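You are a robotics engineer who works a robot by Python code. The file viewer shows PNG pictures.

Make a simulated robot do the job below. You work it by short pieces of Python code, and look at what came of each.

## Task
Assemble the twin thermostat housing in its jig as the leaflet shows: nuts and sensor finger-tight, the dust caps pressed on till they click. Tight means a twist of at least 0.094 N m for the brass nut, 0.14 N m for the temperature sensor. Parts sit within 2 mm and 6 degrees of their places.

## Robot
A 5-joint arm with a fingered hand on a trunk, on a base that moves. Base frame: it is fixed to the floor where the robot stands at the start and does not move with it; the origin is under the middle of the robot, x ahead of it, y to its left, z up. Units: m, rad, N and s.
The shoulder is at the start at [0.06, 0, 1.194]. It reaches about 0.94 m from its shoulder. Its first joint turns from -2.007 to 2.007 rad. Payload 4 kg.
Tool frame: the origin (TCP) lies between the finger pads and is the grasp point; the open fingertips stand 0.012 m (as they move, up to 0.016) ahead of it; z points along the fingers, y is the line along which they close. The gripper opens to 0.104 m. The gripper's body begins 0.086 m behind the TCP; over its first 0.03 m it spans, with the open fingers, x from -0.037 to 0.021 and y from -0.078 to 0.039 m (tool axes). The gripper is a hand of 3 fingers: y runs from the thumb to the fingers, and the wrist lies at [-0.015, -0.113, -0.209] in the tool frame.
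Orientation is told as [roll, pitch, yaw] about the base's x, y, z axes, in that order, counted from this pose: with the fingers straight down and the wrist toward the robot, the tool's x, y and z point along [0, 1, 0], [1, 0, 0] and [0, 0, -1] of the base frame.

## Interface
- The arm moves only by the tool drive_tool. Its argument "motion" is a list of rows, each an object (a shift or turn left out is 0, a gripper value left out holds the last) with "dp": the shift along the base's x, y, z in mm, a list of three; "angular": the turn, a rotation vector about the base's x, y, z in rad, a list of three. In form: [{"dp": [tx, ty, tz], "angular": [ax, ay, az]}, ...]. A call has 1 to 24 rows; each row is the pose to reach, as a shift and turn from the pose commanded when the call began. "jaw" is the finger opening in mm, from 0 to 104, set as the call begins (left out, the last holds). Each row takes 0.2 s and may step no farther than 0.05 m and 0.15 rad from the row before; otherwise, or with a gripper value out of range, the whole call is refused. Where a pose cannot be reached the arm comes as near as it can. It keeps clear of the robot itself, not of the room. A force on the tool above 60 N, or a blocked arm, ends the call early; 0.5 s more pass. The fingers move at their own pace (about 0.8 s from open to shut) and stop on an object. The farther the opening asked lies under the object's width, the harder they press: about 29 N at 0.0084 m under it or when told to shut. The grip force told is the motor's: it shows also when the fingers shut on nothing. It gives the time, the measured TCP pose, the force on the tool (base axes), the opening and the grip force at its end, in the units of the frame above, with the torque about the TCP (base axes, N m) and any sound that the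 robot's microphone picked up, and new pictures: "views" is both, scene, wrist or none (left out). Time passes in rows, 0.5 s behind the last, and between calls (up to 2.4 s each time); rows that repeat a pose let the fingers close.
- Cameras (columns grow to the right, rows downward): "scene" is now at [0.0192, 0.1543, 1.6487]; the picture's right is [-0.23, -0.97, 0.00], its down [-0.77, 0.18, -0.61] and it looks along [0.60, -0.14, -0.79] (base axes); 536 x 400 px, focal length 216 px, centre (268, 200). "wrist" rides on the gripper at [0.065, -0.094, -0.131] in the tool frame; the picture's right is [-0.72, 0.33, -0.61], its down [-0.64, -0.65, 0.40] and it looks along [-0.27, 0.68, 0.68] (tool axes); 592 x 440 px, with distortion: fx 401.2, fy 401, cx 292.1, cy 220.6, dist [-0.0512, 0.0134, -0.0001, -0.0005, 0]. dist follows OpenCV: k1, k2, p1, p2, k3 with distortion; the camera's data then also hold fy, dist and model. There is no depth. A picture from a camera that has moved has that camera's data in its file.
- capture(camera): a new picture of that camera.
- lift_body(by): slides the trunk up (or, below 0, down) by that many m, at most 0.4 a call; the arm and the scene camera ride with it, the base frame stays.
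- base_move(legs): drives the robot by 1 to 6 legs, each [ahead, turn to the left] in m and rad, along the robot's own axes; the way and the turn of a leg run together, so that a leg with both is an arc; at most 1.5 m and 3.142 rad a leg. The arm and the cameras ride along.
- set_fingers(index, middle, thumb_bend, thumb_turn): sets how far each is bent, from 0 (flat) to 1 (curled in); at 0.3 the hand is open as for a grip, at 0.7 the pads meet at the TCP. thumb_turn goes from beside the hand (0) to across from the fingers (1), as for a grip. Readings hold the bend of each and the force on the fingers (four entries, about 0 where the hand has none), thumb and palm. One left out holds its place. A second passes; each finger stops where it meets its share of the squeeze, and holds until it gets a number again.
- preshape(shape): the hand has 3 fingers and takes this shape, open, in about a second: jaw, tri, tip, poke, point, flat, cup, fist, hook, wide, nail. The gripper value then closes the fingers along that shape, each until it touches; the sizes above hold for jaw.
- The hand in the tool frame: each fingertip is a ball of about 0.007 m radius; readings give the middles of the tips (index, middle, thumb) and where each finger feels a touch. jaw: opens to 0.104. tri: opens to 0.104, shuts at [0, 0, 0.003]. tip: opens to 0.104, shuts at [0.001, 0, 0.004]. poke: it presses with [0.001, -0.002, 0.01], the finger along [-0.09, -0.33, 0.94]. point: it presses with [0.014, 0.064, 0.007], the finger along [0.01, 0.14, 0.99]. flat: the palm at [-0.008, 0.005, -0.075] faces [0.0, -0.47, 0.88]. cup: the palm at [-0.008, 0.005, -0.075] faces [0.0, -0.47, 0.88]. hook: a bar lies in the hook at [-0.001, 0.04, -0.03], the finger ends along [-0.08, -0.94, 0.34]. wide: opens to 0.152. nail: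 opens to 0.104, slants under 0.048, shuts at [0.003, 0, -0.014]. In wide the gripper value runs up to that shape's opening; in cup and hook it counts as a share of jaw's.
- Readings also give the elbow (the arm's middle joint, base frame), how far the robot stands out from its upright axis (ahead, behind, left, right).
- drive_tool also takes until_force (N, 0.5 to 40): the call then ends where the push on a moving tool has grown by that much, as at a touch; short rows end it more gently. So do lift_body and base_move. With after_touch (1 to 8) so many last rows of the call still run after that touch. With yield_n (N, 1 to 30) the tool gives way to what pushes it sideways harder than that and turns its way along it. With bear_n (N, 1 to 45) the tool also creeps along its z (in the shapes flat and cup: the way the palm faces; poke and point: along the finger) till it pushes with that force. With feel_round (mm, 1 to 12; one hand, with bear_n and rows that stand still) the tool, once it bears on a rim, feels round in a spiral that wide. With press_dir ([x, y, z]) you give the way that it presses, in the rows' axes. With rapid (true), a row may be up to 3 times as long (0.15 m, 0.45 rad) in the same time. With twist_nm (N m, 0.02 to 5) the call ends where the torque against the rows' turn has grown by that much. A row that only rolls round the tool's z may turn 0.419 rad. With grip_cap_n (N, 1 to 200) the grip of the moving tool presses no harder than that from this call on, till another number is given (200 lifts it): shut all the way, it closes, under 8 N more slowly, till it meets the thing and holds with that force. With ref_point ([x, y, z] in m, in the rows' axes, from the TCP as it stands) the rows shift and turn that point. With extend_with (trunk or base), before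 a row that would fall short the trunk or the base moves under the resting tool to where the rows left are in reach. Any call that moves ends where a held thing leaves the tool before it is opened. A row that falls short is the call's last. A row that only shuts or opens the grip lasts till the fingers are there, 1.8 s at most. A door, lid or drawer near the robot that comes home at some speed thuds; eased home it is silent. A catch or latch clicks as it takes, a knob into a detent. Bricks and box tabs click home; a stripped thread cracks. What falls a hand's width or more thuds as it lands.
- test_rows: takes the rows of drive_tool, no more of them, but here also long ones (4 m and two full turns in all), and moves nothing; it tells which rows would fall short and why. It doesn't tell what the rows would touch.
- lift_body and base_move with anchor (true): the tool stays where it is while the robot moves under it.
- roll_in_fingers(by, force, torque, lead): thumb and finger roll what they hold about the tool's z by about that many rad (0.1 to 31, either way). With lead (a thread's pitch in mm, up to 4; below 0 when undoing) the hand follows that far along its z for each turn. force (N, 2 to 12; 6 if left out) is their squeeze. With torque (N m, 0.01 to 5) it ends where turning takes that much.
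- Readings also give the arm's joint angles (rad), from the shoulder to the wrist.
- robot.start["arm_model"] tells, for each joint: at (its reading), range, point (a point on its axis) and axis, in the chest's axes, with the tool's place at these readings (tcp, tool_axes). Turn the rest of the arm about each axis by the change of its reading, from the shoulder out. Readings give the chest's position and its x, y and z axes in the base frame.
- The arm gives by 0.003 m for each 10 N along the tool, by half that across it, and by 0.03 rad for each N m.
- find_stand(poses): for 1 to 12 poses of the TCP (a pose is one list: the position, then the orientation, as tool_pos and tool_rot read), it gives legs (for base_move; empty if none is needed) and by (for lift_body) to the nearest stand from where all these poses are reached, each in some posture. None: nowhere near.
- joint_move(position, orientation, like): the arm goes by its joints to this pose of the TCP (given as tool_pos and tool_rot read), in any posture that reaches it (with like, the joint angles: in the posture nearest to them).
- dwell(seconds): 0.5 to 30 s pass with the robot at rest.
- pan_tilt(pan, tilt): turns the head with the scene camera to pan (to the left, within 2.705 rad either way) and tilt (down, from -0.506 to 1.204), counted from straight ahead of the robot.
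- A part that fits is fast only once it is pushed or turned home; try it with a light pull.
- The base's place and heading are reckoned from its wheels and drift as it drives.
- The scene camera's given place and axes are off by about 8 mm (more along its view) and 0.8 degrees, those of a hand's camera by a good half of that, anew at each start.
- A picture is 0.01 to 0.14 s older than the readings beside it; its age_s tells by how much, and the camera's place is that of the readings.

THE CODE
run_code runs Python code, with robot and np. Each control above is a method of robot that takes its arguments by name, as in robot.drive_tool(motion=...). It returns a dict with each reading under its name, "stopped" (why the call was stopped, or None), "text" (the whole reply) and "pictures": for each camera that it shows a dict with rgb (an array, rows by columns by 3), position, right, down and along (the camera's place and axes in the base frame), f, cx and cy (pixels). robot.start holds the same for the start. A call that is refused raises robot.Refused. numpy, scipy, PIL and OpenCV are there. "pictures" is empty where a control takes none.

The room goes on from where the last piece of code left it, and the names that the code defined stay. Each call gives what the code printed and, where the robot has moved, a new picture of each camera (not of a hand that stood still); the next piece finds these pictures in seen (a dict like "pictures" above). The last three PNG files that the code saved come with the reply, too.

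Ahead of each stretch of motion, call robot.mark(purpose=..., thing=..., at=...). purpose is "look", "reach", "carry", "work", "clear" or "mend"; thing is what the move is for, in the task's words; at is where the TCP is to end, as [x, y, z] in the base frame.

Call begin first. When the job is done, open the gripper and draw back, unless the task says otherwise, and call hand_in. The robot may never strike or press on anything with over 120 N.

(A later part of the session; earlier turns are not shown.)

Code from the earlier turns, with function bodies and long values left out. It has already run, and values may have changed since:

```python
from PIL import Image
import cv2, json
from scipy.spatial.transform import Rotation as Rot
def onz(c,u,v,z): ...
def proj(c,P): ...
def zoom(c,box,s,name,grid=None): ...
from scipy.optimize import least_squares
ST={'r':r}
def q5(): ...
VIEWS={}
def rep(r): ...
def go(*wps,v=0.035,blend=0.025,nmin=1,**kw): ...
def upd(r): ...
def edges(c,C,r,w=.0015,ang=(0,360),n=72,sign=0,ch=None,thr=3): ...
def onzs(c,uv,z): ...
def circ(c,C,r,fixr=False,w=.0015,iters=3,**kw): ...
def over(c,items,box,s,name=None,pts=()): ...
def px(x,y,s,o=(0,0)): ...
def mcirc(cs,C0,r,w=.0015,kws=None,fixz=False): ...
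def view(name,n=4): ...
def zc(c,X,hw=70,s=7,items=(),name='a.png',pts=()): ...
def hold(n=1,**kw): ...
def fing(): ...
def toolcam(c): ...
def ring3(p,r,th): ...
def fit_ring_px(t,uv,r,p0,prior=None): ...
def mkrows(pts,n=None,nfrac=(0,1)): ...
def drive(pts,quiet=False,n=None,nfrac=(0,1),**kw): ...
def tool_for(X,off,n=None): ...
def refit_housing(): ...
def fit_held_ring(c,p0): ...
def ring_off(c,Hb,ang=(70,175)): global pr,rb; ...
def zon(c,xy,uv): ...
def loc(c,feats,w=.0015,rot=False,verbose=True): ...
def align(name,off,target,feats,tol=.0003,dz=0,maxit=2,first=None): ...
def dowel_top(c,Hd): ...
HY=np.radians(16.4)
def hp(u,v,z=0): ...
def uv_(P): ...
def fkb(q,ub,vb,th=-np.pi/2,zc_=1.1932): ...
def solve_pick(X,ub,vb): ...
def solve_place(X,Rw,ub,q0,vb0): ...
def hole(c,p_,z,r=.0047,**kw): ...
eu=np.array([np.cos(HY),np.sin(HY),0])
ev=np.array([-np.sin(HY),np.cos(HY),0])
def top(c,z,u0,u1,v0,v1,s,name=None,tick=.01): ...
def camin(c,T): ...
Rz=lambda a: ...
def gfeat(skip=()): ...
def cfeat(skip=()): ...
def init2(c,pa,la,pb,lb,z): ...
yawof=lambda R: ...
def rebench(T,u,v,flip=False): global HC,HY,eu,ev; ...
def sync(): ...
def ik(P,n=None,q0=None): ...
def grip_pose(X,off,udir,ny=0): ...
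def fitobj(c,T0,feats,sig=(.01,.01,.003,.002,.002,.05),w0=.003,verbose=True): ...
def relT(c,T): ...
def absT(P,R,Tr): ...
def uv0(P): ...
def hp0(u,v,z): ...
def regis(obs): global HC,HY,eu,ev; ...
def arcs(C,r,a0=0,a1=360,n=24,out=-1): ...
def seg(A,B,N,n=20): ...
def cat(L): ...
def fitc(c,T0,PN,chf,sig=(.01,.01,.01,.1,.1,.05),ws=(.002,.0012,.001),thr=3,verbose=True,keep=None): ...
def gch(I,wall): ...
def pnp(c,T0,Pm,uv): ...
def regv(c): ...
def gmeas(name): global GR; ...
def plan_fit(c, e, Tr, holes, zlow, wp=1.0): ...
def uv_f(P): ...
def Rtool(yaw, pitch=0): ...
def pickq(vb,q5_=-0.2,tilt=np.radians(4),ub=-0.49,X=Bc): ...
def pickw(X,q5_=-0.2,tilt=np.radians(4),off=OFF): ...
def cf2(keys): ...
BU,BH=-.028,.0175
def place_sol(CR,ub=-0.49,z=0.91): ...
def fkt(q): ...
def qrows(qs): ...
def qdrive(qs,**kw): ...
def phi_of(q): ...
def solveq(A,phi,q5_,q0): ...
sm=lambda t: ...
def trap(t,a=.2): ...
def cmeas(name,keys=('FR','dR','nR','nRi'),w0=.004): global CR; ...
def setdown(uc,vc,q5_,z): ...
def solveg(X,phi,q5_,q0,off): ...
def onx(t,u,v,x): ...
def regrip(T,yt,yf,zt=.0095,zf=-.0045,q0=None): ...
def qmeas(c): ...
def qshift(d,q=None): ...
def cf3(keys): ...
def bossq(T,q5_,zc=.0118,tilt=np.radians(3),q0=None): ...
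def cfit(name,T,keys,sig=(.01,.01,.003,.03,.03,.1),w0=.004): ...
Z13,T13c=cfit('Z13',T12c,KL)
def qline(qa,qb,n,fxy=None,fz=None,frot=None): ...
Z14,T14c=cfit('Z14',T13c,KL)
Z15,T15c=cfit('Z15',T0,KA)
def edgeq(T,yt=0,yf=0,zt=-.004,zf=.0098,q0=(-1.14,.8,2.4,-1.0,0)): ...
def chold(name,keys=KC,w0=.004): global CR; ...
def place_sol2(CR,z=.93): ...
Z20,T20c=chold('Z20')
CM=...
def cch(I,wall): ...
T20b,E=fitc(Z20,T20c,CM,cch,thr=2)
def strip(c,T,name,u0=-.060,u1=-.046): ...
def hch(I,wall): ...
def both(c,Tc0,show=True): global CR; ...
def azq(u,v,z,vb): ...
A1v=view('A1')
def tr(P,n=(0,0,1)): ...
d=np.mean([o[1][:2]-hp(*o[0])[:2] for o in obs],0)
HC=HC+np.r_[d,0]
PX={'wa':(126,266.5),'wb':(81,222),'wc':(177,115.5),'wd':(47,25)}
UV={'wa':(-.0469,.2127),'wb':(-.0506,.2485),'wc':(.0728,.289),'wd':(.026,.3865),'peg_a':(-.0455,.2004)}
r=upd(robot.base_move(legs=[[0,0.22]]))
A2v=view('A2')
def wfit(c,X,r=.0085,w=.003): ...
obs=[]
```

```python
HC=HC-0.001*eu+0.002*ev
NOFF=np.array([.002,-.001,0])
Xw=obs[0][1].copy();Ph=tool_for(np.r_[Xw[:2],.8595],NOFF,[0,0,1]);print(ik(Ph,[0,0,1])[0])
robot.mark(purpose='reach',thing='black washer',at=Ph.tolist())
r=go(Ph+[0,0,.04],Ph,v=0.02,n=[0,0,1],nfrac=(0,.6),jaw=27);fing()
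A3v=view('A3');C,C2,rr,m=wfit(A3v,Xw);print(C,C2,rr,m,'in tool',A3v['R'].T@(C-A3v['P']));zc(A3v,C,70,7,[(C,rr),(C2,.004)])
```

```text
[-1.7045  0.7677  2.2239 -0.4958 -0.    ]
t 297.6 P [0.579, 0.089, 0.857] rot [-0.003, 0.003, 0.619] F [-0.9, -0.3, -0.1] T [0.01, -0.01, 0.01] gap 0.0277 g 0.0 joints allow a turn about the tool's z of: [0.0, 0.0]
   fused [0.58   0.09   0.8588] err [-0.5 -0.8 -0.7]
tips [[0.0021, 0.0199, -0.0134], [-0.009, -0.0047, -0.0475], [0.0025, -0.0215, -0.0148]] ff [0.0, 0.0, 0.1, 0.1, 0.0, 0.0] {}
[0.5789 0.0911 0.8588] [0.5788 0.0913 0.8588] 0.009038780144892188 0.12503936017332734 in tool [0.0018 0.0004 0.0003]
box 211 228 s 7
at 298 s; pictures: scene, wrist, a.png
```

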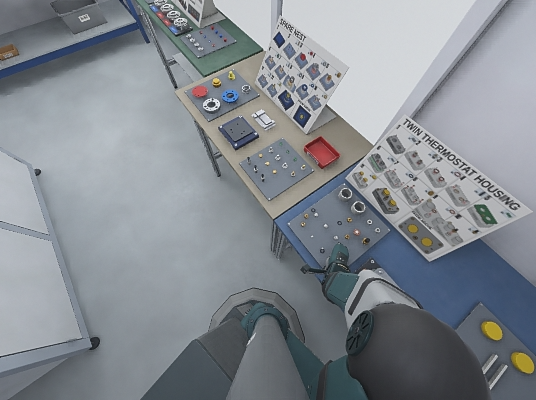

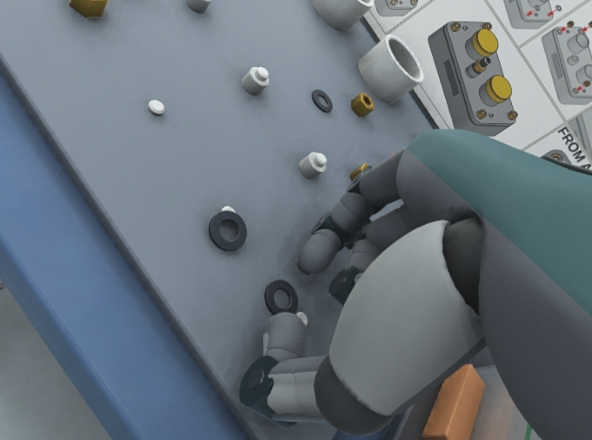

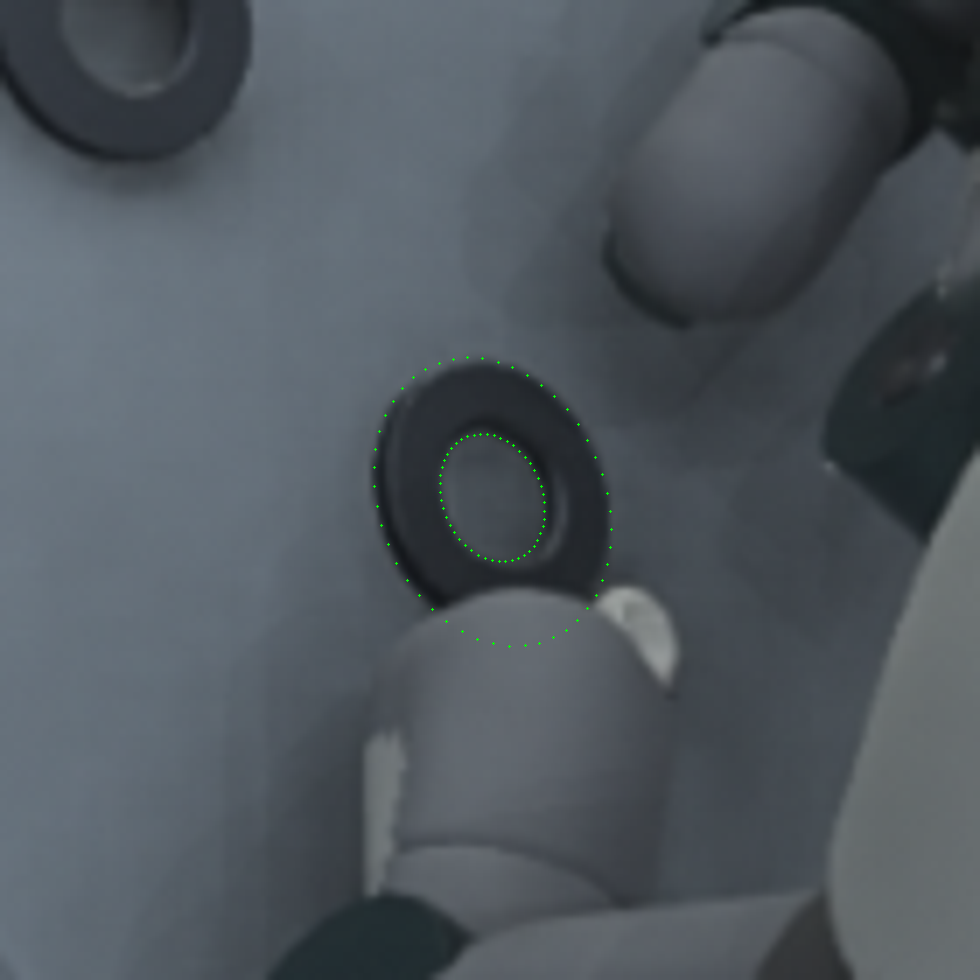

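```python
def tdir(c,v): w=c['R']@np.array(v,float);w[2]=0;return w
a=ST['cmd']+tdir(A3v,[-.0003,.001,0])
r=drive([a+[0,0,-.002*i] for i in range(1,6)],until_force=3);fing()
r=hold(5,jaw=0,grip_cap_n=5,bear_n=3);fing()
A4v=view('A4');zc(A4v,C,70,7,[(C,rr)],name='a.png')
robot.mark(purpose='carry',thing='black washer',at=hp(.0391,-.088,.006).tolist())
r=drive([ST['cmd']+[0,0,z] for z in(.004,.010,.016)]);fing()
A5v=view('A5');zoom(A5v,(220,210,360,350),7,'b.png')
```

```text
t 299.3 P [0.5807, 0.0902, 0.8504] rot [-0.003, 0.001, 0.619] F [-0.7, 0.0, 1.4] T [0.03, -0.05, -0.01] gap 0.0278 g 0.0 touch: [[0.0055, 0.0152, -0.0074], -, -] joints allow a turn about the tool's z of: [0.0, 0.0] stopped in row 5: the force on the tool changed by as much as was asked; the commanded pose now lies on the row's line, as far along as the tool got
   fused [0.5816 0.0913 0.8515] err [0. 0. 0.]
tips [[0.0021, 0.0199, -0.0134], [-0.009, -0.0047, -0.0475], [0.0022, -0.0225, -0.0143]] ff [2.2, 0.1, 0.0, 0.1, 0.0, 0.0] {'touch': [[0.0055, 0.0152, -0.0074], None, None]}
t 301.1 P [0.5794, 0.0901, 0.8511] rot [-0.002, 0.0, 0.618] F [0.3, -1.1, 2.7] T [0.04, -0.02, 0.03] gap 0.011 g 4.5 mean force: [0.35, 0.33, 2.73] touch: [[0.0028, 0.0087, -0.008], -, [0.0047, -0.01, -0.0083]] joints allow a turn about the tool's z of: [0.0, 0.0]
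   fused [0.5807 0.0909 0.8519] err [0. 0. 0.]
tips [[0.0036, 0.0116, -0.0143], [-0.0089, -0.0038, -0.0534], [0.0041, -0.0153, -0.0151]] ff [9.4, 0.1, 0.0, 0.1, 6.5, 0.0] {'touch': [[0.0028, 0.0087, -0.008], None, [0.0047, -0.01, -0.0083]]}
box 221 226 s 7
t 302.3 P [0.5804, 0.0912, 0.8658] rot [0.0, 0.001, 0.62] F [0.3, 0.7, 0.3] T [-0.01, 0.0, 0.02] gap 0.01 g 2.7 touch: [[0.0009, 0.0073, -0.0067], -, [0.0038, -0.01, -0.0062]] joints allow a turn about the tool's z of: [0.0, 0.0]
   fused [0.5805 0.0916 0.8666] err [-0.3  0.7 -1.3]
tips [[0.0029, 0.0118, -0.0129], [-0.0097, -0.0023, -0.0552], [0.0014, -0.0141, -0.0146]] ff [3.8, 0.1, 0.0, 0.0, 3.7, 0.0] {'touch': [[0.0009, 0.0073, -0.0067], None, [0.0038, -0.01, -0.0062]]}
at 302 s; pictures: scene, wrist, a.png, b.png
```

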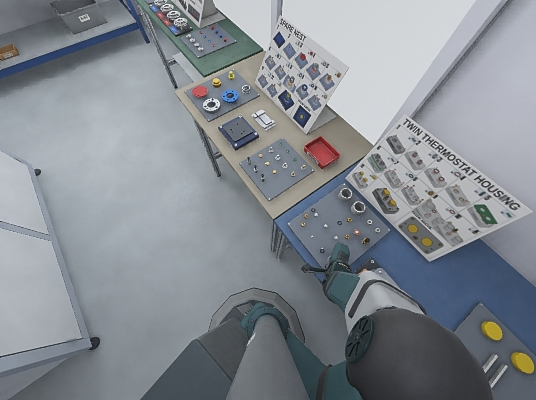

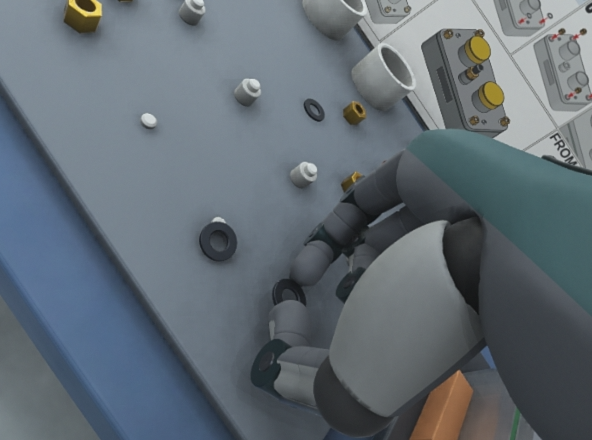

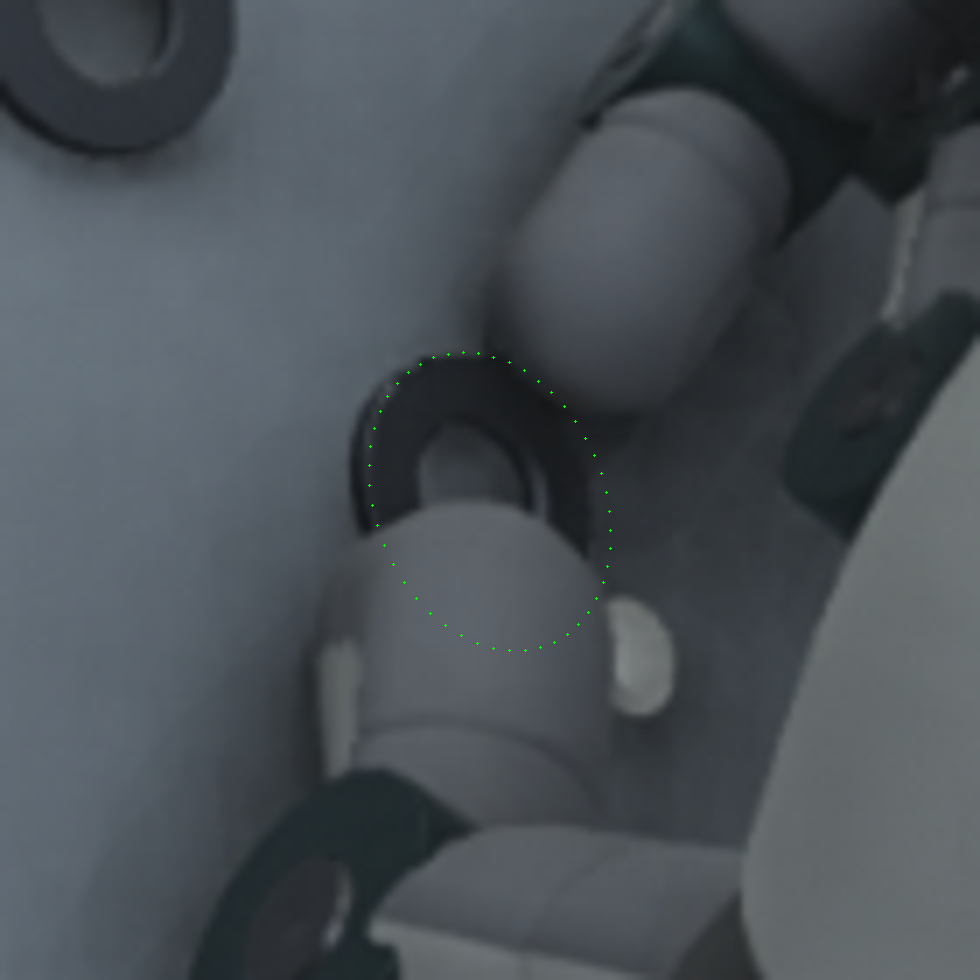

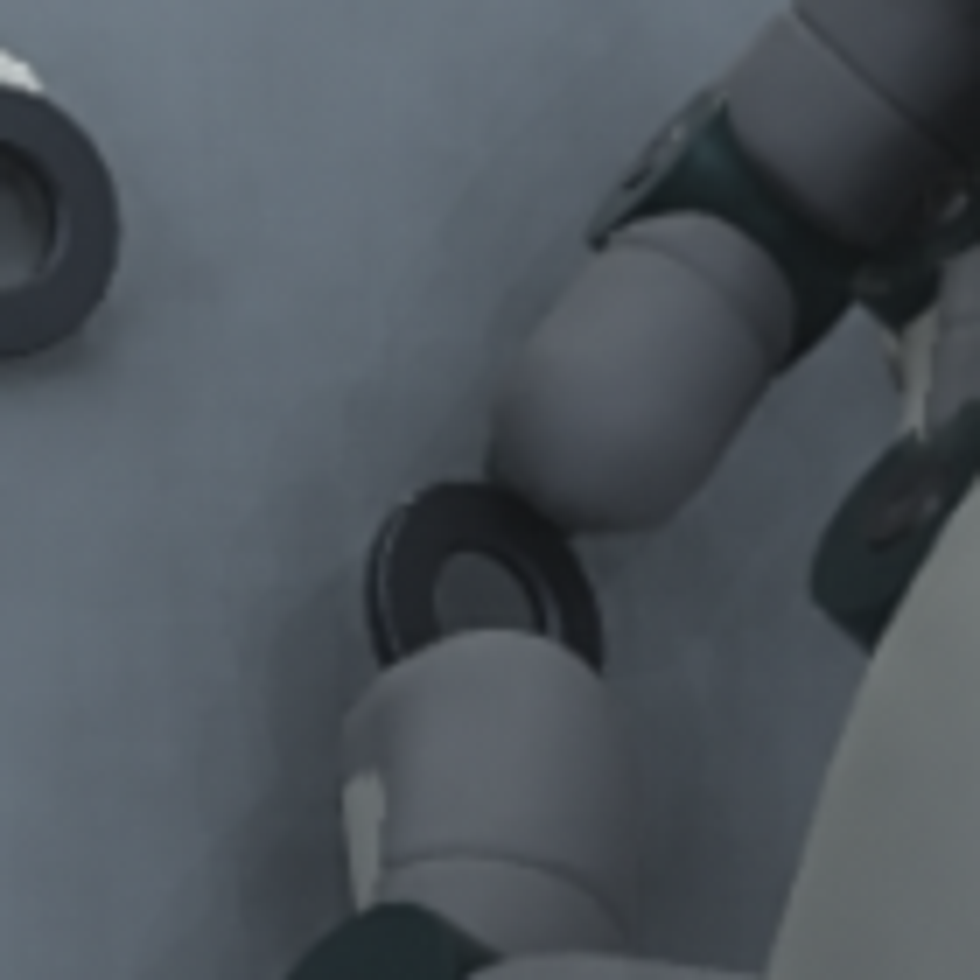

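```python
def ringPN(c,T,ro,ri,th,n=48):
    o=camin(c,T)['position'];L=[]
    for r_,sg in((ro,1),(ri,-1)):
        P_,N_=arcs([0,0,0],r_,n=n,out=sg);vis=((o-P_)*N_).sum(1)>0;P_[:,2]=np.where(vis,-th/2,th/2);L.append((P_,N_))
    return cat(L)
def fingermask(c,r=None,rad=.0082):
    r=r or c['r'];t=toolcam(c);m=np.zeros((440,592),np.uint8);tips=np.array(r['fingertips'])
    for tip,d in((tips[0],[0,.012,-.013]),(tips[2],[0,-.02,-.016])):
        for s in np.linspace(0,1,6):
            X=tip+s*np.array(d);p=proj(t,X)[0];R_=rad*401/((X-t['position'])@t['along']);cv2.circle(m,tuple(int(round(a)) for a in p),int(R_+1.5),1,-1)
    return m
def ringfit(c,T0,ro=.0085,ri=.0043,th=.0016,sig=(.003,.003,.001,.1,.1,1e-4),mask=None,chf=lambda I,w:-I.mean(1),name=None,ws=(.002,.0012,.0008)):
    keep=None if mask is None else (lambda p:not mask[int(round(p[1])),int(round(p[0]))])
    T,E=fitc(c,T0,ringPN(c,T0,ro,ri,th),chf,sig=sig,ws=ws,thr=2,keep=keep)
    if name:
        u,v=proj(c,T[0])[0];x0,y0=int(u-45),int(v-45);a=over(c,[],(x0,y0,x0+90,y0+90),9,pts=E)
        for p in (proj(camin(c,T),ringPN(c,T,ro,ri,th)[0])-[x0,y0]+.5)*9: cv2.circle(a,(int(p[0]),int(p[1])),2,(0,255,0),-1)
        Image.fromarray(a).save(name)
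    return T
for ro,ri in((.0085,.0043),(.0085,.0045),(.0083,.0043),(.0087,.0045),(.0087,.0043)):
    for c in(A1v,A3v):
        X=np.r_[wfit(c,hp(*UV['wa'],0))[0][:2],.8588];T=ringfit(c,(X,np.eye(3)),ro,ri,sig=(.01,.01,.01,.001,.001,1e-4),mask=fingermask(c));print('  ',ro,ri,T[0][2].round(4))
Tw=ringfit(toolcam(A5v),(np.array([.002,-.0012,-.0062]),np.diag([1,-1,-1.])),mask=fingermask(A5v),name='a.png');print(Tw[0],Tw[1][:,2])
```

```text
fitc [-0.04  0.08  0.  ] [ 0. -0. -0.] 96 med px 0.095
   0.0085 0.0043 0.8588
fitc [-0.35  0.06  0.27] [ 0.01 -0.01  0.  ] 84 med px 0.273
   0.0085 0.0043 0.8591
fitc [ 0.85  0.45 -1.74] [-0.    0.01 -0.  ] 96 med px 0.14
   0.0085 0.0045 0.8571
fitc [ 0.49  0.08 -0.66] [ 0.01 -0.01 -0.  ] 84 med px 0.178
   0.0085 0.0045 0.8581
fitc [-2.27 -0.89  4.36] [ 0.  0. -0.] 96 med px 0.104
   0.0083 0.0043 0.8632
fitc [-2.54  0.02  2.86] [ 0.01 -0.01 -0.  ] 84 med px 0.23
   0.0083 0.0043 0.8617
fitc [ 3.14  1.46 -6.22] [ 0.  0. -0.] 96 med px 0.104
   0.0087 0.0045 0.8526
fitc [ 2.55  0.11 -3.1 ] [ 0.01 -0.01 -0.  ] 84 med px 0.222
   0.0087 0.0045 0.8557
fitc [ 2.19  1.06 -4.37] [ 0.   -0.01  0.  ] 96 med px 0.142
   0.0087 0.0043 0.8544
fitc [ 2.19  0.11 -2.68] [ 0.01 -0.01  0.  ] 84 med px 0.325
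   0.0087 0.0043 0.8561
fitc [-1.4   1.79  2.66] [ 1.45 -1.15 -0.  ] 47 med px 0.162
[ 0.0006  0.0006 -0.0035] [ 0.0201  0.0254 -0.9995]
at 302 s; pictures: a.png
```

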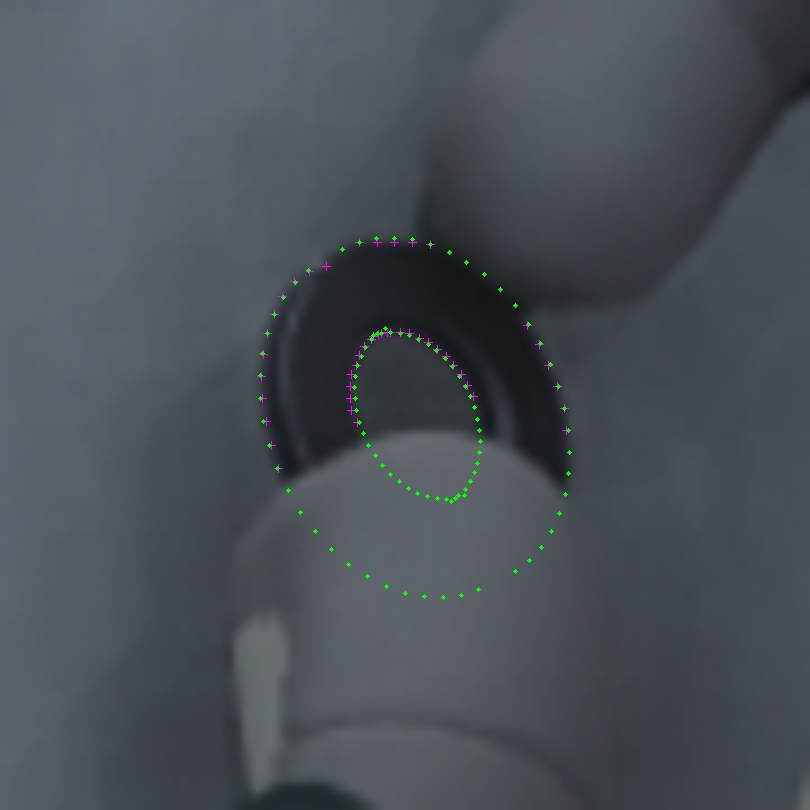

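```python
def wheld(c,z=-.0062,ro=.0085,ri=.0044,name=None):
    T=ringfit(toolcam(c),(np.array([.002,-.0012,z]),np.diag([1,-1,-1.])),ro,ri,sig=(.003,.003,.0001,.1,.1,1e-4),mask=fingermask(c),name=name);print('held',T[0].round(4),T[1][:,2].round(2));return T[0]
WO=wheld(A5v)
t=toolcam(A5v);print('thumb ip',onx(t,265,366,.002+.009),'idx dip',onx(t,px(660,170,7,(220,210))[0],px(660,170,7,(220,210))[1],.003+.008))
STUD={'BL':(.0391,.088),'FL':(-.0391,.088),'FR':(-.0391,-.088),'BR':(.0391,-.088)}
Xs=hp(*STUD['BR'],.0202);Ph=tool_for(Xs+[0,0,.0065],WO,[0,0,1]);q,R,e=ik(Ph,[0,0,1]);print(q)
for a in(onx(t,265,366,.011),): print('thumb joint side face',uv_(Ph+R@a),'gap to neck',np.hypot(*(uv_f(Ph+R@a)[:2]-[0,-.046]))-.022)
robot.mark(purpose='carry',thing='black washer',at=Ph.tolist())
r=go(np.r_[ST['cmd'][:2],.957],np.r_[Ph[:2],.957],Ph,v=0.03,blend=.035,n=[0,0,1]);fing()
A6v=view('A6');WO=wheld(A6v);zc(A6v,Xs,80,6,[(Xs,.003),(Xs-[0,0,.0105],.004),(hp(0,-.046,.0405),.022)])
```

```text
fitc [-0.2  -0.24  0.03] [ 2.44  0.12 -0.  ] 46 med px 0.183
held [ 0.0018 -0.0014 -0.0062] [-0.    0.04 -1.  ]
thumb ip [ 0.011  -0.0423 -0.0274] idx dip [ 0.011   0.0205 -0.022 ]
[-1.0868  0.6707  2.0502 -0.225   0.0002]
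thumb joint side face [ 0.0022 -0.0683  0.9479] gap to neck 0.0003725599964218805
t 306.0 P [0.7413, -0.1793, 0.9187] rot [-0.002, 0.0, 0.0] F [0.4, -0.3, 1.1] T [0.01, -0.01, -0.01] gap 0.01 g 3.0 touch: [[0.0006, 0.0068, -0.0078], -, [0.0043, -0.0098, -0.0074]] joints allow a turn about the tool's z of: [0.0, 0.0]
   fused [ 0.7419 -0.1781  0.9191] err [ 0.3 -0.8 -1.4]
tips [[0.0029, 0.0118, -0.0129], [-0.0089, -0.003, -0.0547], [0.0014, -0.0141, -0.0146]] ff [3.6, 0.0, 0.1, 0.1, 3.5, 0.0] {'touch': [[0.0006, 0.0068, -0.0078], None, [0.0043, -0.0098, -0.0074]]}
fitc [-0.03 -0.17  0.03] [ 2.81 -0.17 -0.  ] 45 med px 0.151
held [ 0.002  -0.0014 -0.0062] [ 0.    0.05 -1.  ]
box 199 220 s 6
at 306 s; pictures: scene, wrist, a.png
```

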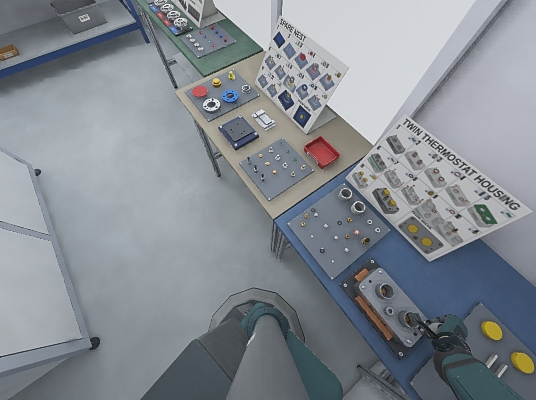

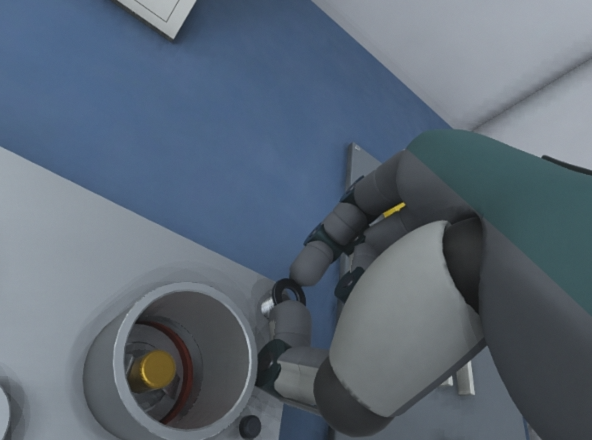

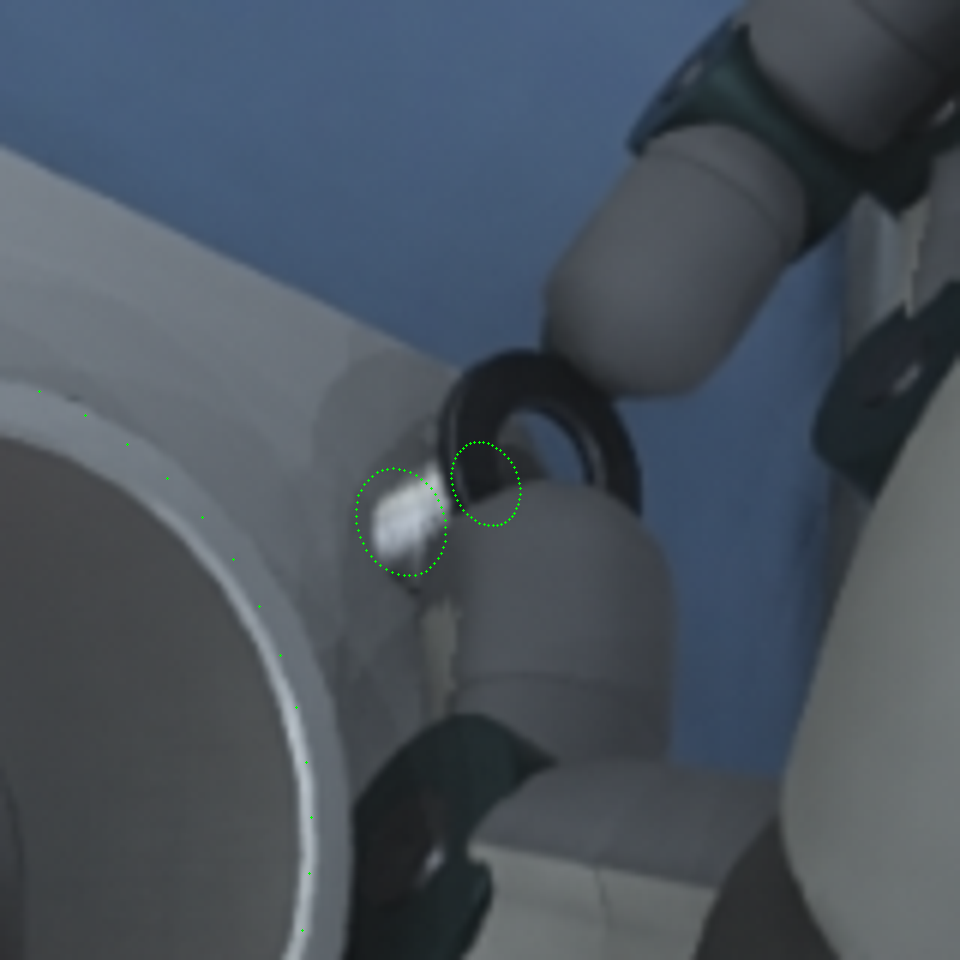

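```python
def cal(c,Tc,C0,r0,sign,ang=(0,360)):
    t=camin(c,Tc);C=np.array(C0,float);r_=r0
    for it in range(3):
        E=edges(t,C,r_,w=.0012,sign=sign,ang=ang,thr=2)
        s=least_squares(lambda p:(np.linalg.norm(onzs(t,E,p[0])[:,:2]-C[:2],axis=1)-p[1])*1000,[C[2],r_],loss='cauchy',f_scale=.15,x_scale=.001);C[2],r_=s.x
    return C[2].round(4),round(r_,4),np.median(np.abs(s.fun)).round(2),len(E)
for c,T0 in((Z20,T20b),(Z15,T15c),(Z14,T14c)):
    Tc_,_=fitc(c,T0,CM,cch,thr=2)
    print('neck in',cal(c,Tc_,[0,.046,.031],.019,1),'out',cal(c,Tc_,[0,.046,.031],.022,-1),'boss hole',cal(c,Tc_,[-.028,0,.0175],.006,1))
Tc_,_=fitc(Z20,T20b,CM,cch,thr=2);t=camin(Z20,Tc_);Tc2,_=fitc(Z14,T14c,CM,cch,thr=2);t2=camin(Z14,Tc2);Tc3,_=fitc(Z13,T13c,CM,cch,thr=2);t3=camin(Z13,Tc3)
print('boss',mcirc([t,t2,t3],[-.028,0,.0175],.006,w=.0012,kws=[dict(sign=1)]*3),'neck',mcirc([t,t2,t3],[0,.046,.031],.019,w=.0012,kws=[dict(sign=1)]*3))
```

```text
fitc [ 0.  0. -0.] [-0. -0. -0.] 143 med px 0.078
neck in (np.float64(0.0316), np.float64(0.0186), np.float64(0.19), 72) out (np.float64(0.0317), np.float64(0.0221), np.float64(0.18), 72) boss hole (np.float64(0.0173), np.float64(0.0059), np.float64(0.13), 71)
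fitc [ 0.01 -0.01 -0.06] [-0.17 -0.25 -0.02] 150 med px 0.1
neck in (np.float64(0.0314), np.float64(0.019), np.float64(0.08), 72) out (np.float64(0.0317), np.float64(0.0219), np.float64(0.13), 72) boss hole (np.float64(0.0169), np.float64(0.0062), np.float64(0.07), 58)
fitc [ 0.25  0.16 -0.81] [ 0.36 -0.15  0.04] 135 med px 0.141
neck in (np.float64(0.0313), np.float64(0.019), np.float64(0.08), 72) out (np.float64(0.0316), np.float64(0.0221), np.float64(0.1), 65) boss hole (np.float64(0.017), np.float64(0.0061), np.float64(0.08), 72)
fitc [ 0.  0. -0.] [-0. -0. -0.] 143 med px 0.078
fitc [ 0.25  0.16 -0.81] [ 0.36 -0.15  0.04] 135 med px 0.141
fitc [-0.28 -0.02  0.81] [-0.23  0.33 -0.  ] 119 med px 0.126
boss (array([-0.0284,  0.0005,  0.0175]), np.float64(0.00608), 0.194) neck (array([-0.0006,  0.0464,  0.0318]), np.float64(0.01876), 0.15)
at 306 s; pictures: none, as the robot has not moved
```

```python
NH,BH,CT=.0316,.0172,.9096
def handmask(c,held=.0105,hz=-.006):
    m=fingermask(c,rad=.009)
    cv2.fillPoly(m,[np.array([(400,148),(440,124),(592,160),(592,440),(290,440),(245,395),(240,345),(300,335),(325,300),(328,270),(300,245),(320,205),(355,170)],np.int32)],1)
    if held:
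        t=toolcam(c);X=np.array([.002,-.001,hz]);p=proj(t,X)[0];cv2.circle(m,tuple(int(a) for a in p),int(held*401/((X-t['position'])@t['along'])),1,-1)
    return m
def hmodel():
    L=[]
    for s in(1,-1):
        L+=[arcs([0,s*.046,NH],.019,n=48,out=-1),arcs([0,s*.046,NH],.022,n=48,out=1)]
    L+=[arcs([BU,0,BH],.0061,n=24,out=-1),seg([.053,-.085,0],[.053,.085,0],[1,0,0],40),seg([-.053,-.085,0],[-.053,.085,0],[-1,0,0],40),seg([-.037,.102,0],[.037,.102,0],[0,1,0],20),seg([-.037,-.102,0],[.037,-.102,0],[0,-1,0],20)]
    return cat(L)
HMOD=hmodel()
def hreg(c,w0=.004,held=.0105,hz=-.006,show=None,setf=False):
    global HC
    m=handmask(c,held,hz)
    T,E=fitc(c,(hp(0,0,CT-.9),Rz(HY)),HMOD,cch,sig=(.004,.004,.0004,.001,.001,.003),ws=(w0,.002,.0012,.0008),thr=3,keep=lambda p:not m[int(round(p[1])),int(round(p[0]))])
    if show:
        its=[(T[0]+T[1]@[*s,z],r_) for s in STUD.values() for z,r_ in((.0106,.003),(0,.004))]
        over(c,its,show,min(6,1100/(show[2]-show[0])),'a.png',pts=E)
    if setf: HC=np.r_[T[0][:2],.9]
    return T
TH6=hreg(A6v,show=(60,200,340,440));Xs=TH6[0]+TH6[1]@[*STUD['BR'],.0106];W=A6v['P']+A6v['R']@WO;print('stud-washer',((Xs-W)*1000).round(2),'in tool',(A6v['R'].T@(Xs-W)*1000).round(2))
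j=A6v['P']+A6v['R']@np.array([.011,-.0423,-.0274]);print('joint',(TH6[1].T@(j-TH6[0])).round(4))
```

```text
fitc [ 0.34 -1.59  0.77] [ 0.06 -0.21 -0.39] 109 med px 0.201
stud-washer [-0.53 -1.04 -4.24] in tool [-1.03 -0.53  4.25]
joint [ 0.0027 -0.0679  0.0362]
at 306 s; pictures: a.png
```

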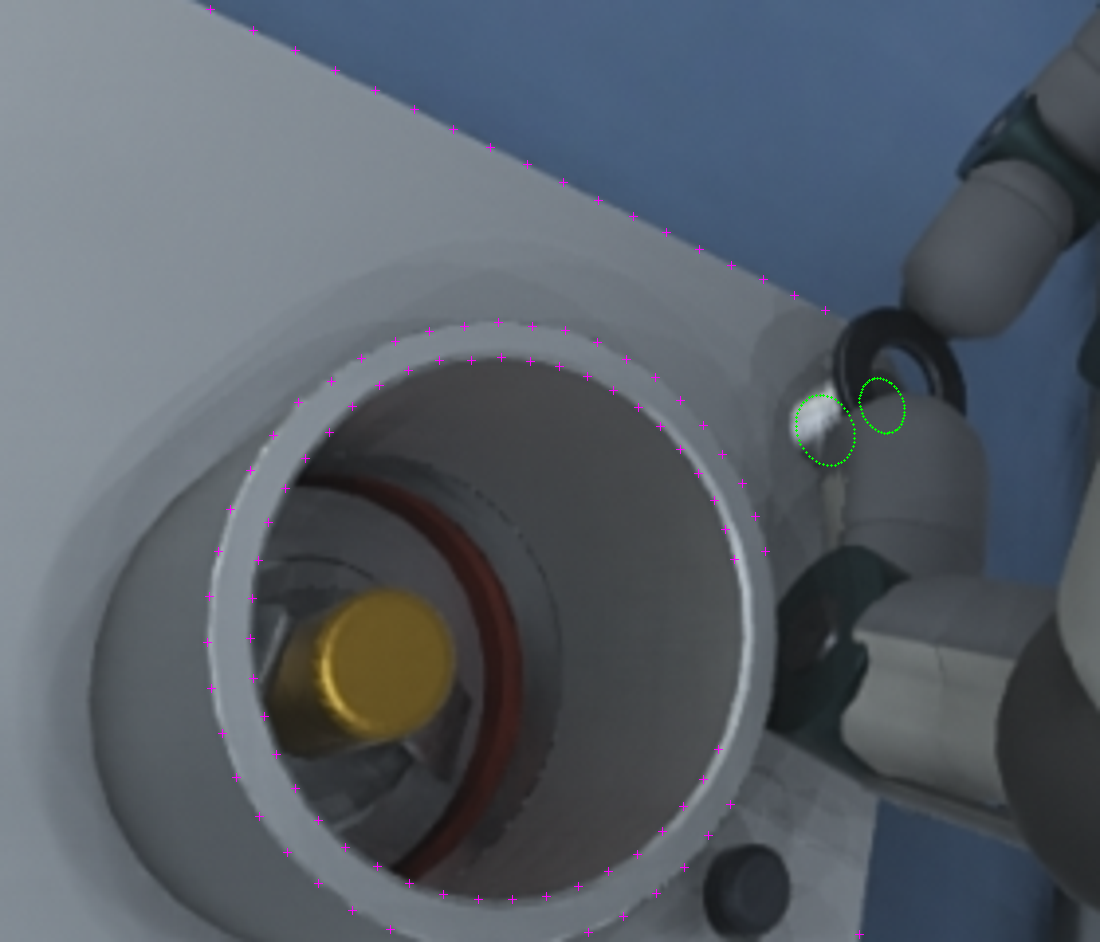

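```python
c=dict(A6v);c['rgb']=255*np.clip(A6v['rgb']/200,0,1)**.6
its=[(TH6[0]+TH6[1]@[*STUD['BR'],z],r_) for z,r_ in((.0106,.003),(.0096,.004),(0,.004))]+[(TH6[0]+TH6[1]@[-.0089,-.088,.0024],.003,(255,255,0)),(TH6[0]+TH6[1]@[-.0089,-.088,0],.004,(255,255,0))]
over(c,its,(245,270,315,335),14,'a.png');over(c,its,(230,405,270,440),14,'b.png')
```

```text
at 306 s; pictures: a.png, b.png
```

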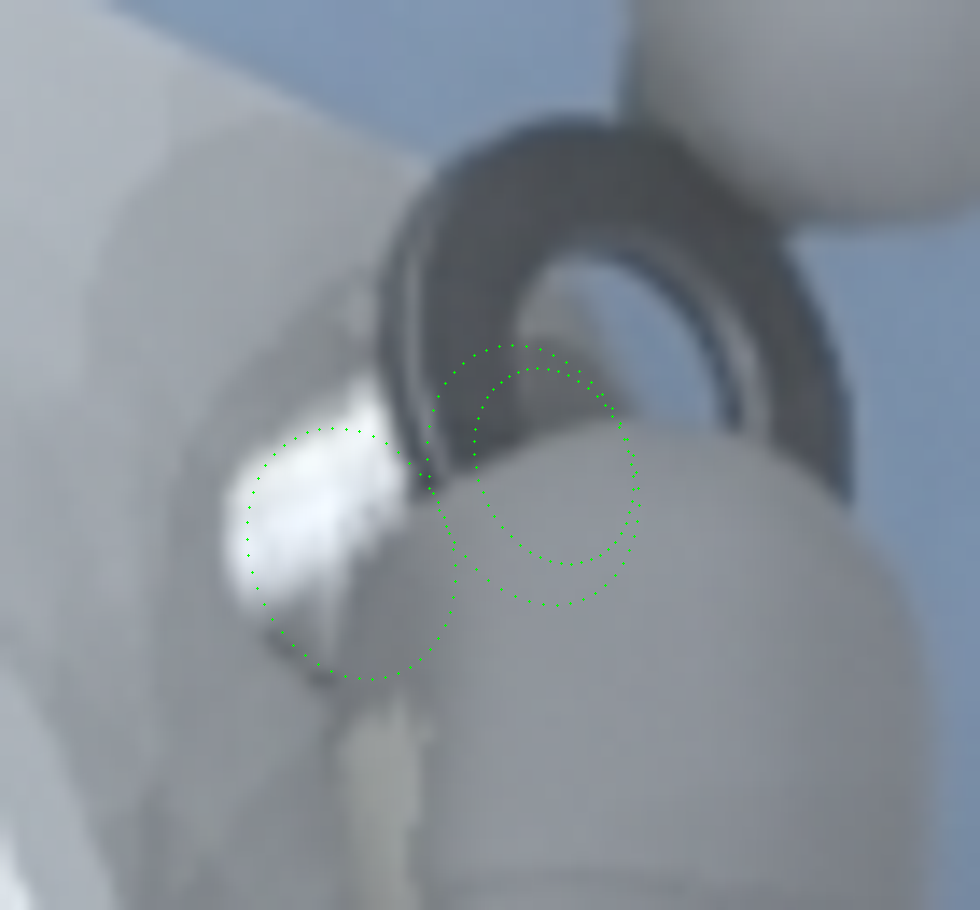

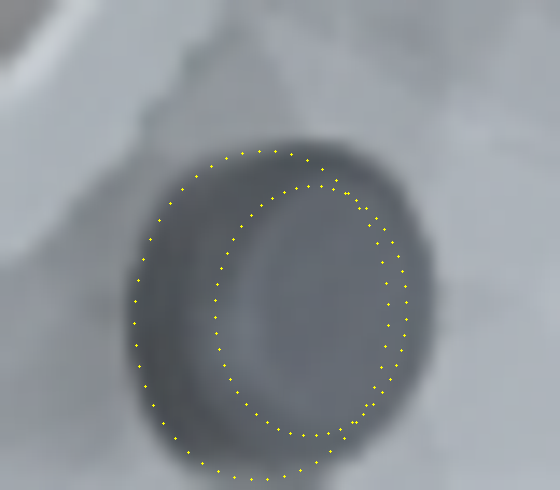

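```python
a=ST['cmd']+tdir(A6v,[-.0006,-.0004,0])
r=drive([a+[0,0,-z] for z in(.0005,.002,.004,.006,.008,.010,.012,.013)],until_force=2.0);fing()
A7v=view('A7');zoom(A7v,(220,230,360,400),6,'a.png');print(A7v['P'][2]+.0062-CT)
```

```text
t 308.1 P [0.7417, -0.1779, 0.9072] rot [-0.002, 0.002, 0.0] F [-1.1, 0.1, -0.1] T [-0.01, 0.01, -0.02] gap 0.0097 g 3.0 touch: [[0.002, 0.0066, -0.007], -, [0.003, -0.0099, -0.0081]] joints allow a turn about the tool's z of: [0.0, 0.0] stopped in row 8: the force on the tool changed by as much as was asked; the commanded pose now lies on the row's line, as far along as the tool got
   fused [ 0.7422 -0.1776  0.9088] err [0. 0. 0.]
tips [[0.0027, 0.0122, -0.0126], [-0.0089, -0.003, -0.0547], [0.0014, -0.0141, -0.0146]] ff [3.4, 0.1, 0.1, 0.0, 2.8, 0.1] {'touch': [[0.002, 0.0066, -0.007], None, [0.003, -0.0099, -0.0081]]}
0.005620161712317384
at 308 s; pictures: scene, wrist, a.png
```

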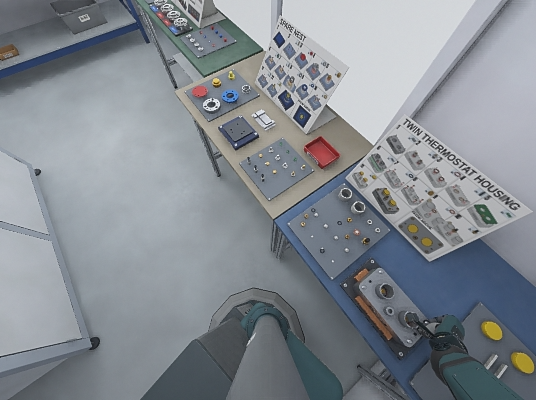

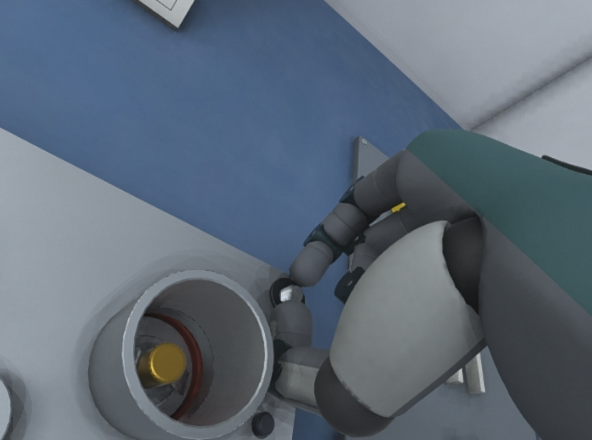

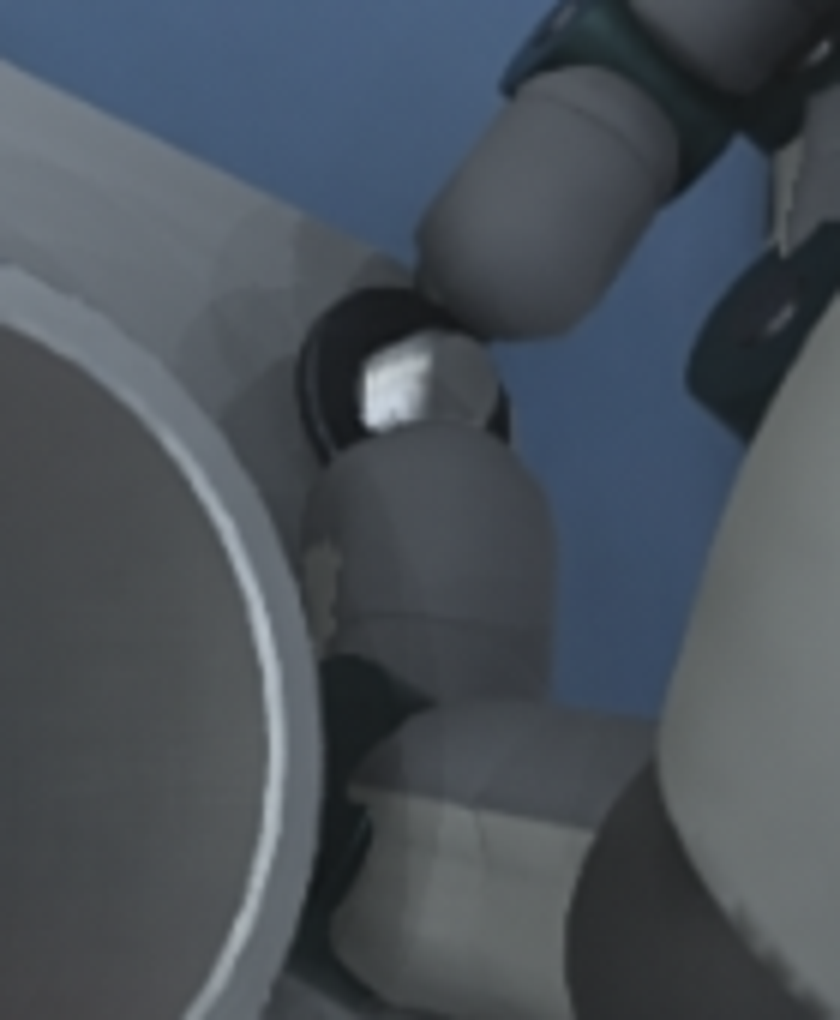

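```python
tg=hp(0.0,0.02,0.06)
robot.mark(purpose='clear',thing='black washer',at=tg.tolist())
a=ST['cmd'].copy()
r=drive([a,a+[0,0,.002],a+[0,0,.008],a+[0,0,.018]],jaw=22)
A8v=view('A8');zoom(A8v,(200,240,340,380),6,'a.png')
```

```text
t 309.9 P [0.7421, -0.178, 0.9264] rot [-0.002, 0.0, 0.0] F [-0.3, -0.2, -0.4] T [-0.03, 0.0, 0.03] gap 0.0219 g 0.0 joints allow a turn about the tool's z of: [0.0, 0.0]
   fused [ 0.7417 -0.1776  0.927 ] err [-0.6  0.   0.2]
at 310 s; pictures: scene, wrist, a.png
```

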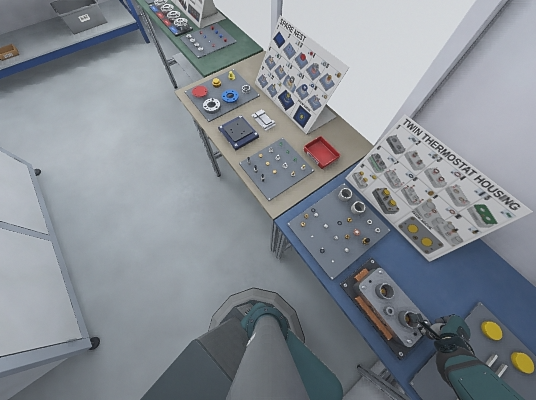

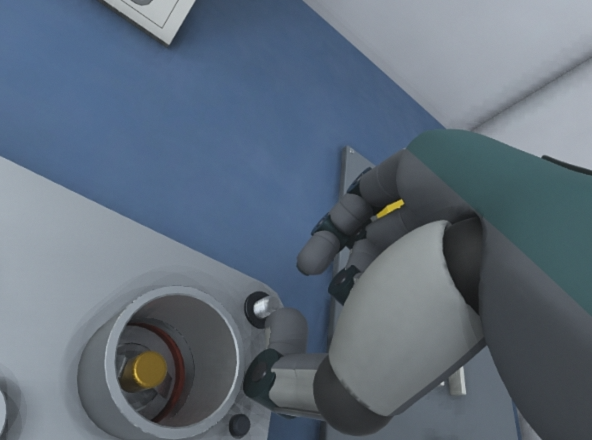

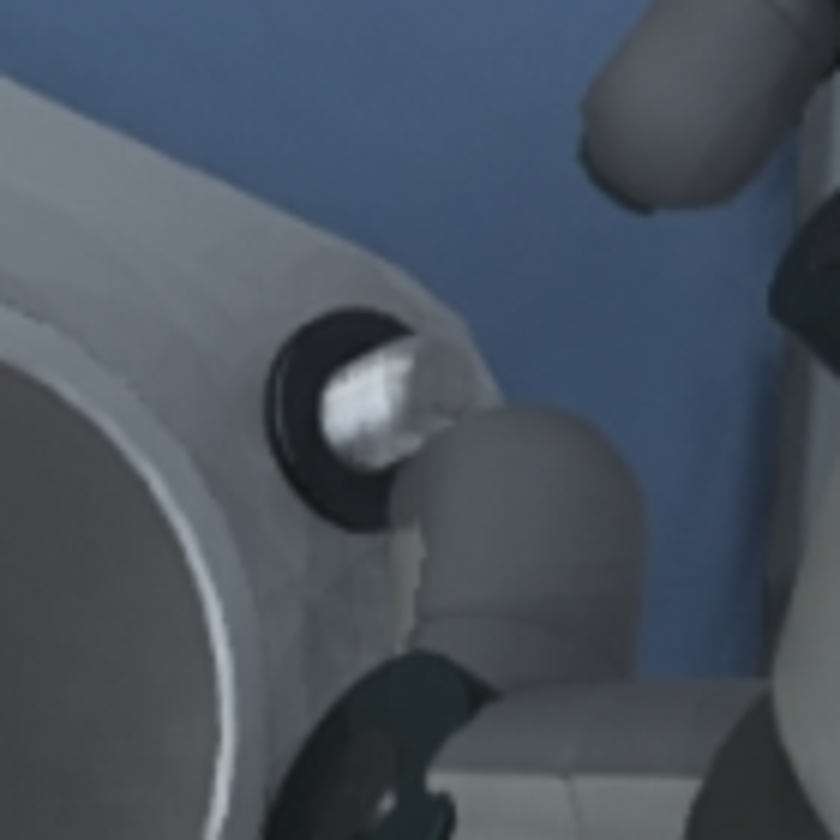

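```python
Tw=ringfit(A8v,(TH6[0]+TH6[1]@[*STUD['BR'],.0008],np.eye(3)),sig=(.003,.003,.0001,.001,.001,1e-4),mask=fingermask(A8v));print((hreg(A8v,held=0)[1].T@(Tw[0]-hreg(A8v,held=0)[0])).round(4))
tg=hp(0.0,0.0,0.06)
robot.mark(purpose='reach',thing='black washer',at=hp(*UV['wb'],-.045).tolist())
r=go(np.r_[ST['cmd'][:2],.958],tg,v=0.03,blend=.02,jaw=27)
r=upd(robot.base_move(legs=[[-0.185,0]]));rep(r);sync();print(r['robot x, y, heading'])
A9v=view('A9');zoom(A9v,(0,0,592,440),2,'a.png',grid=50);print([(uv_(o[1]),o[0]) for o in regv(A9v)])
```

```text
fitc [ 0.93  1.73 -0.04] [ 0. -0.  0.] 74 med px 0.249
fitc [ 0.45 -0.07  1.66] [ 0.05 -0.24 -0.44] 119 med px 0.209
fitc [ 0.45 -0.07  1.66] [ 0.05 -0.24 -0.44] 119 med px 0.209
[ 0.04   -0.088  -0.0002]
t 311.8 P [0.6767, -0.1027, 0.9578] rot [-0.002, -0.002, 0.159] F [-0.1, 0.0, -0.3] T [0.01, 0.01, -0.02] gap 0.0267 g 0.1 joints allow a turn about the tool's z of: [0.0, 0.0]
   fused [ 0.678  -0.1014  0.9596] err [-1.2 -0.5 -0.4]
t 313.7 P [0.5918, 0.0617, 0.9592] rot [-0.001, -0.001, 0.159] F [-0.3, -1.2, -1.0] T [0.03, -0.01, -0.03] gap 0.0267 g 0.1
[0.0936, 0.0267, -1.089]
[(array([-0.0666,  0.1169,  0.8635]), (-0.0658, 0.1179))]
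at 314 s; pictures: scene, wrist, a.png
```

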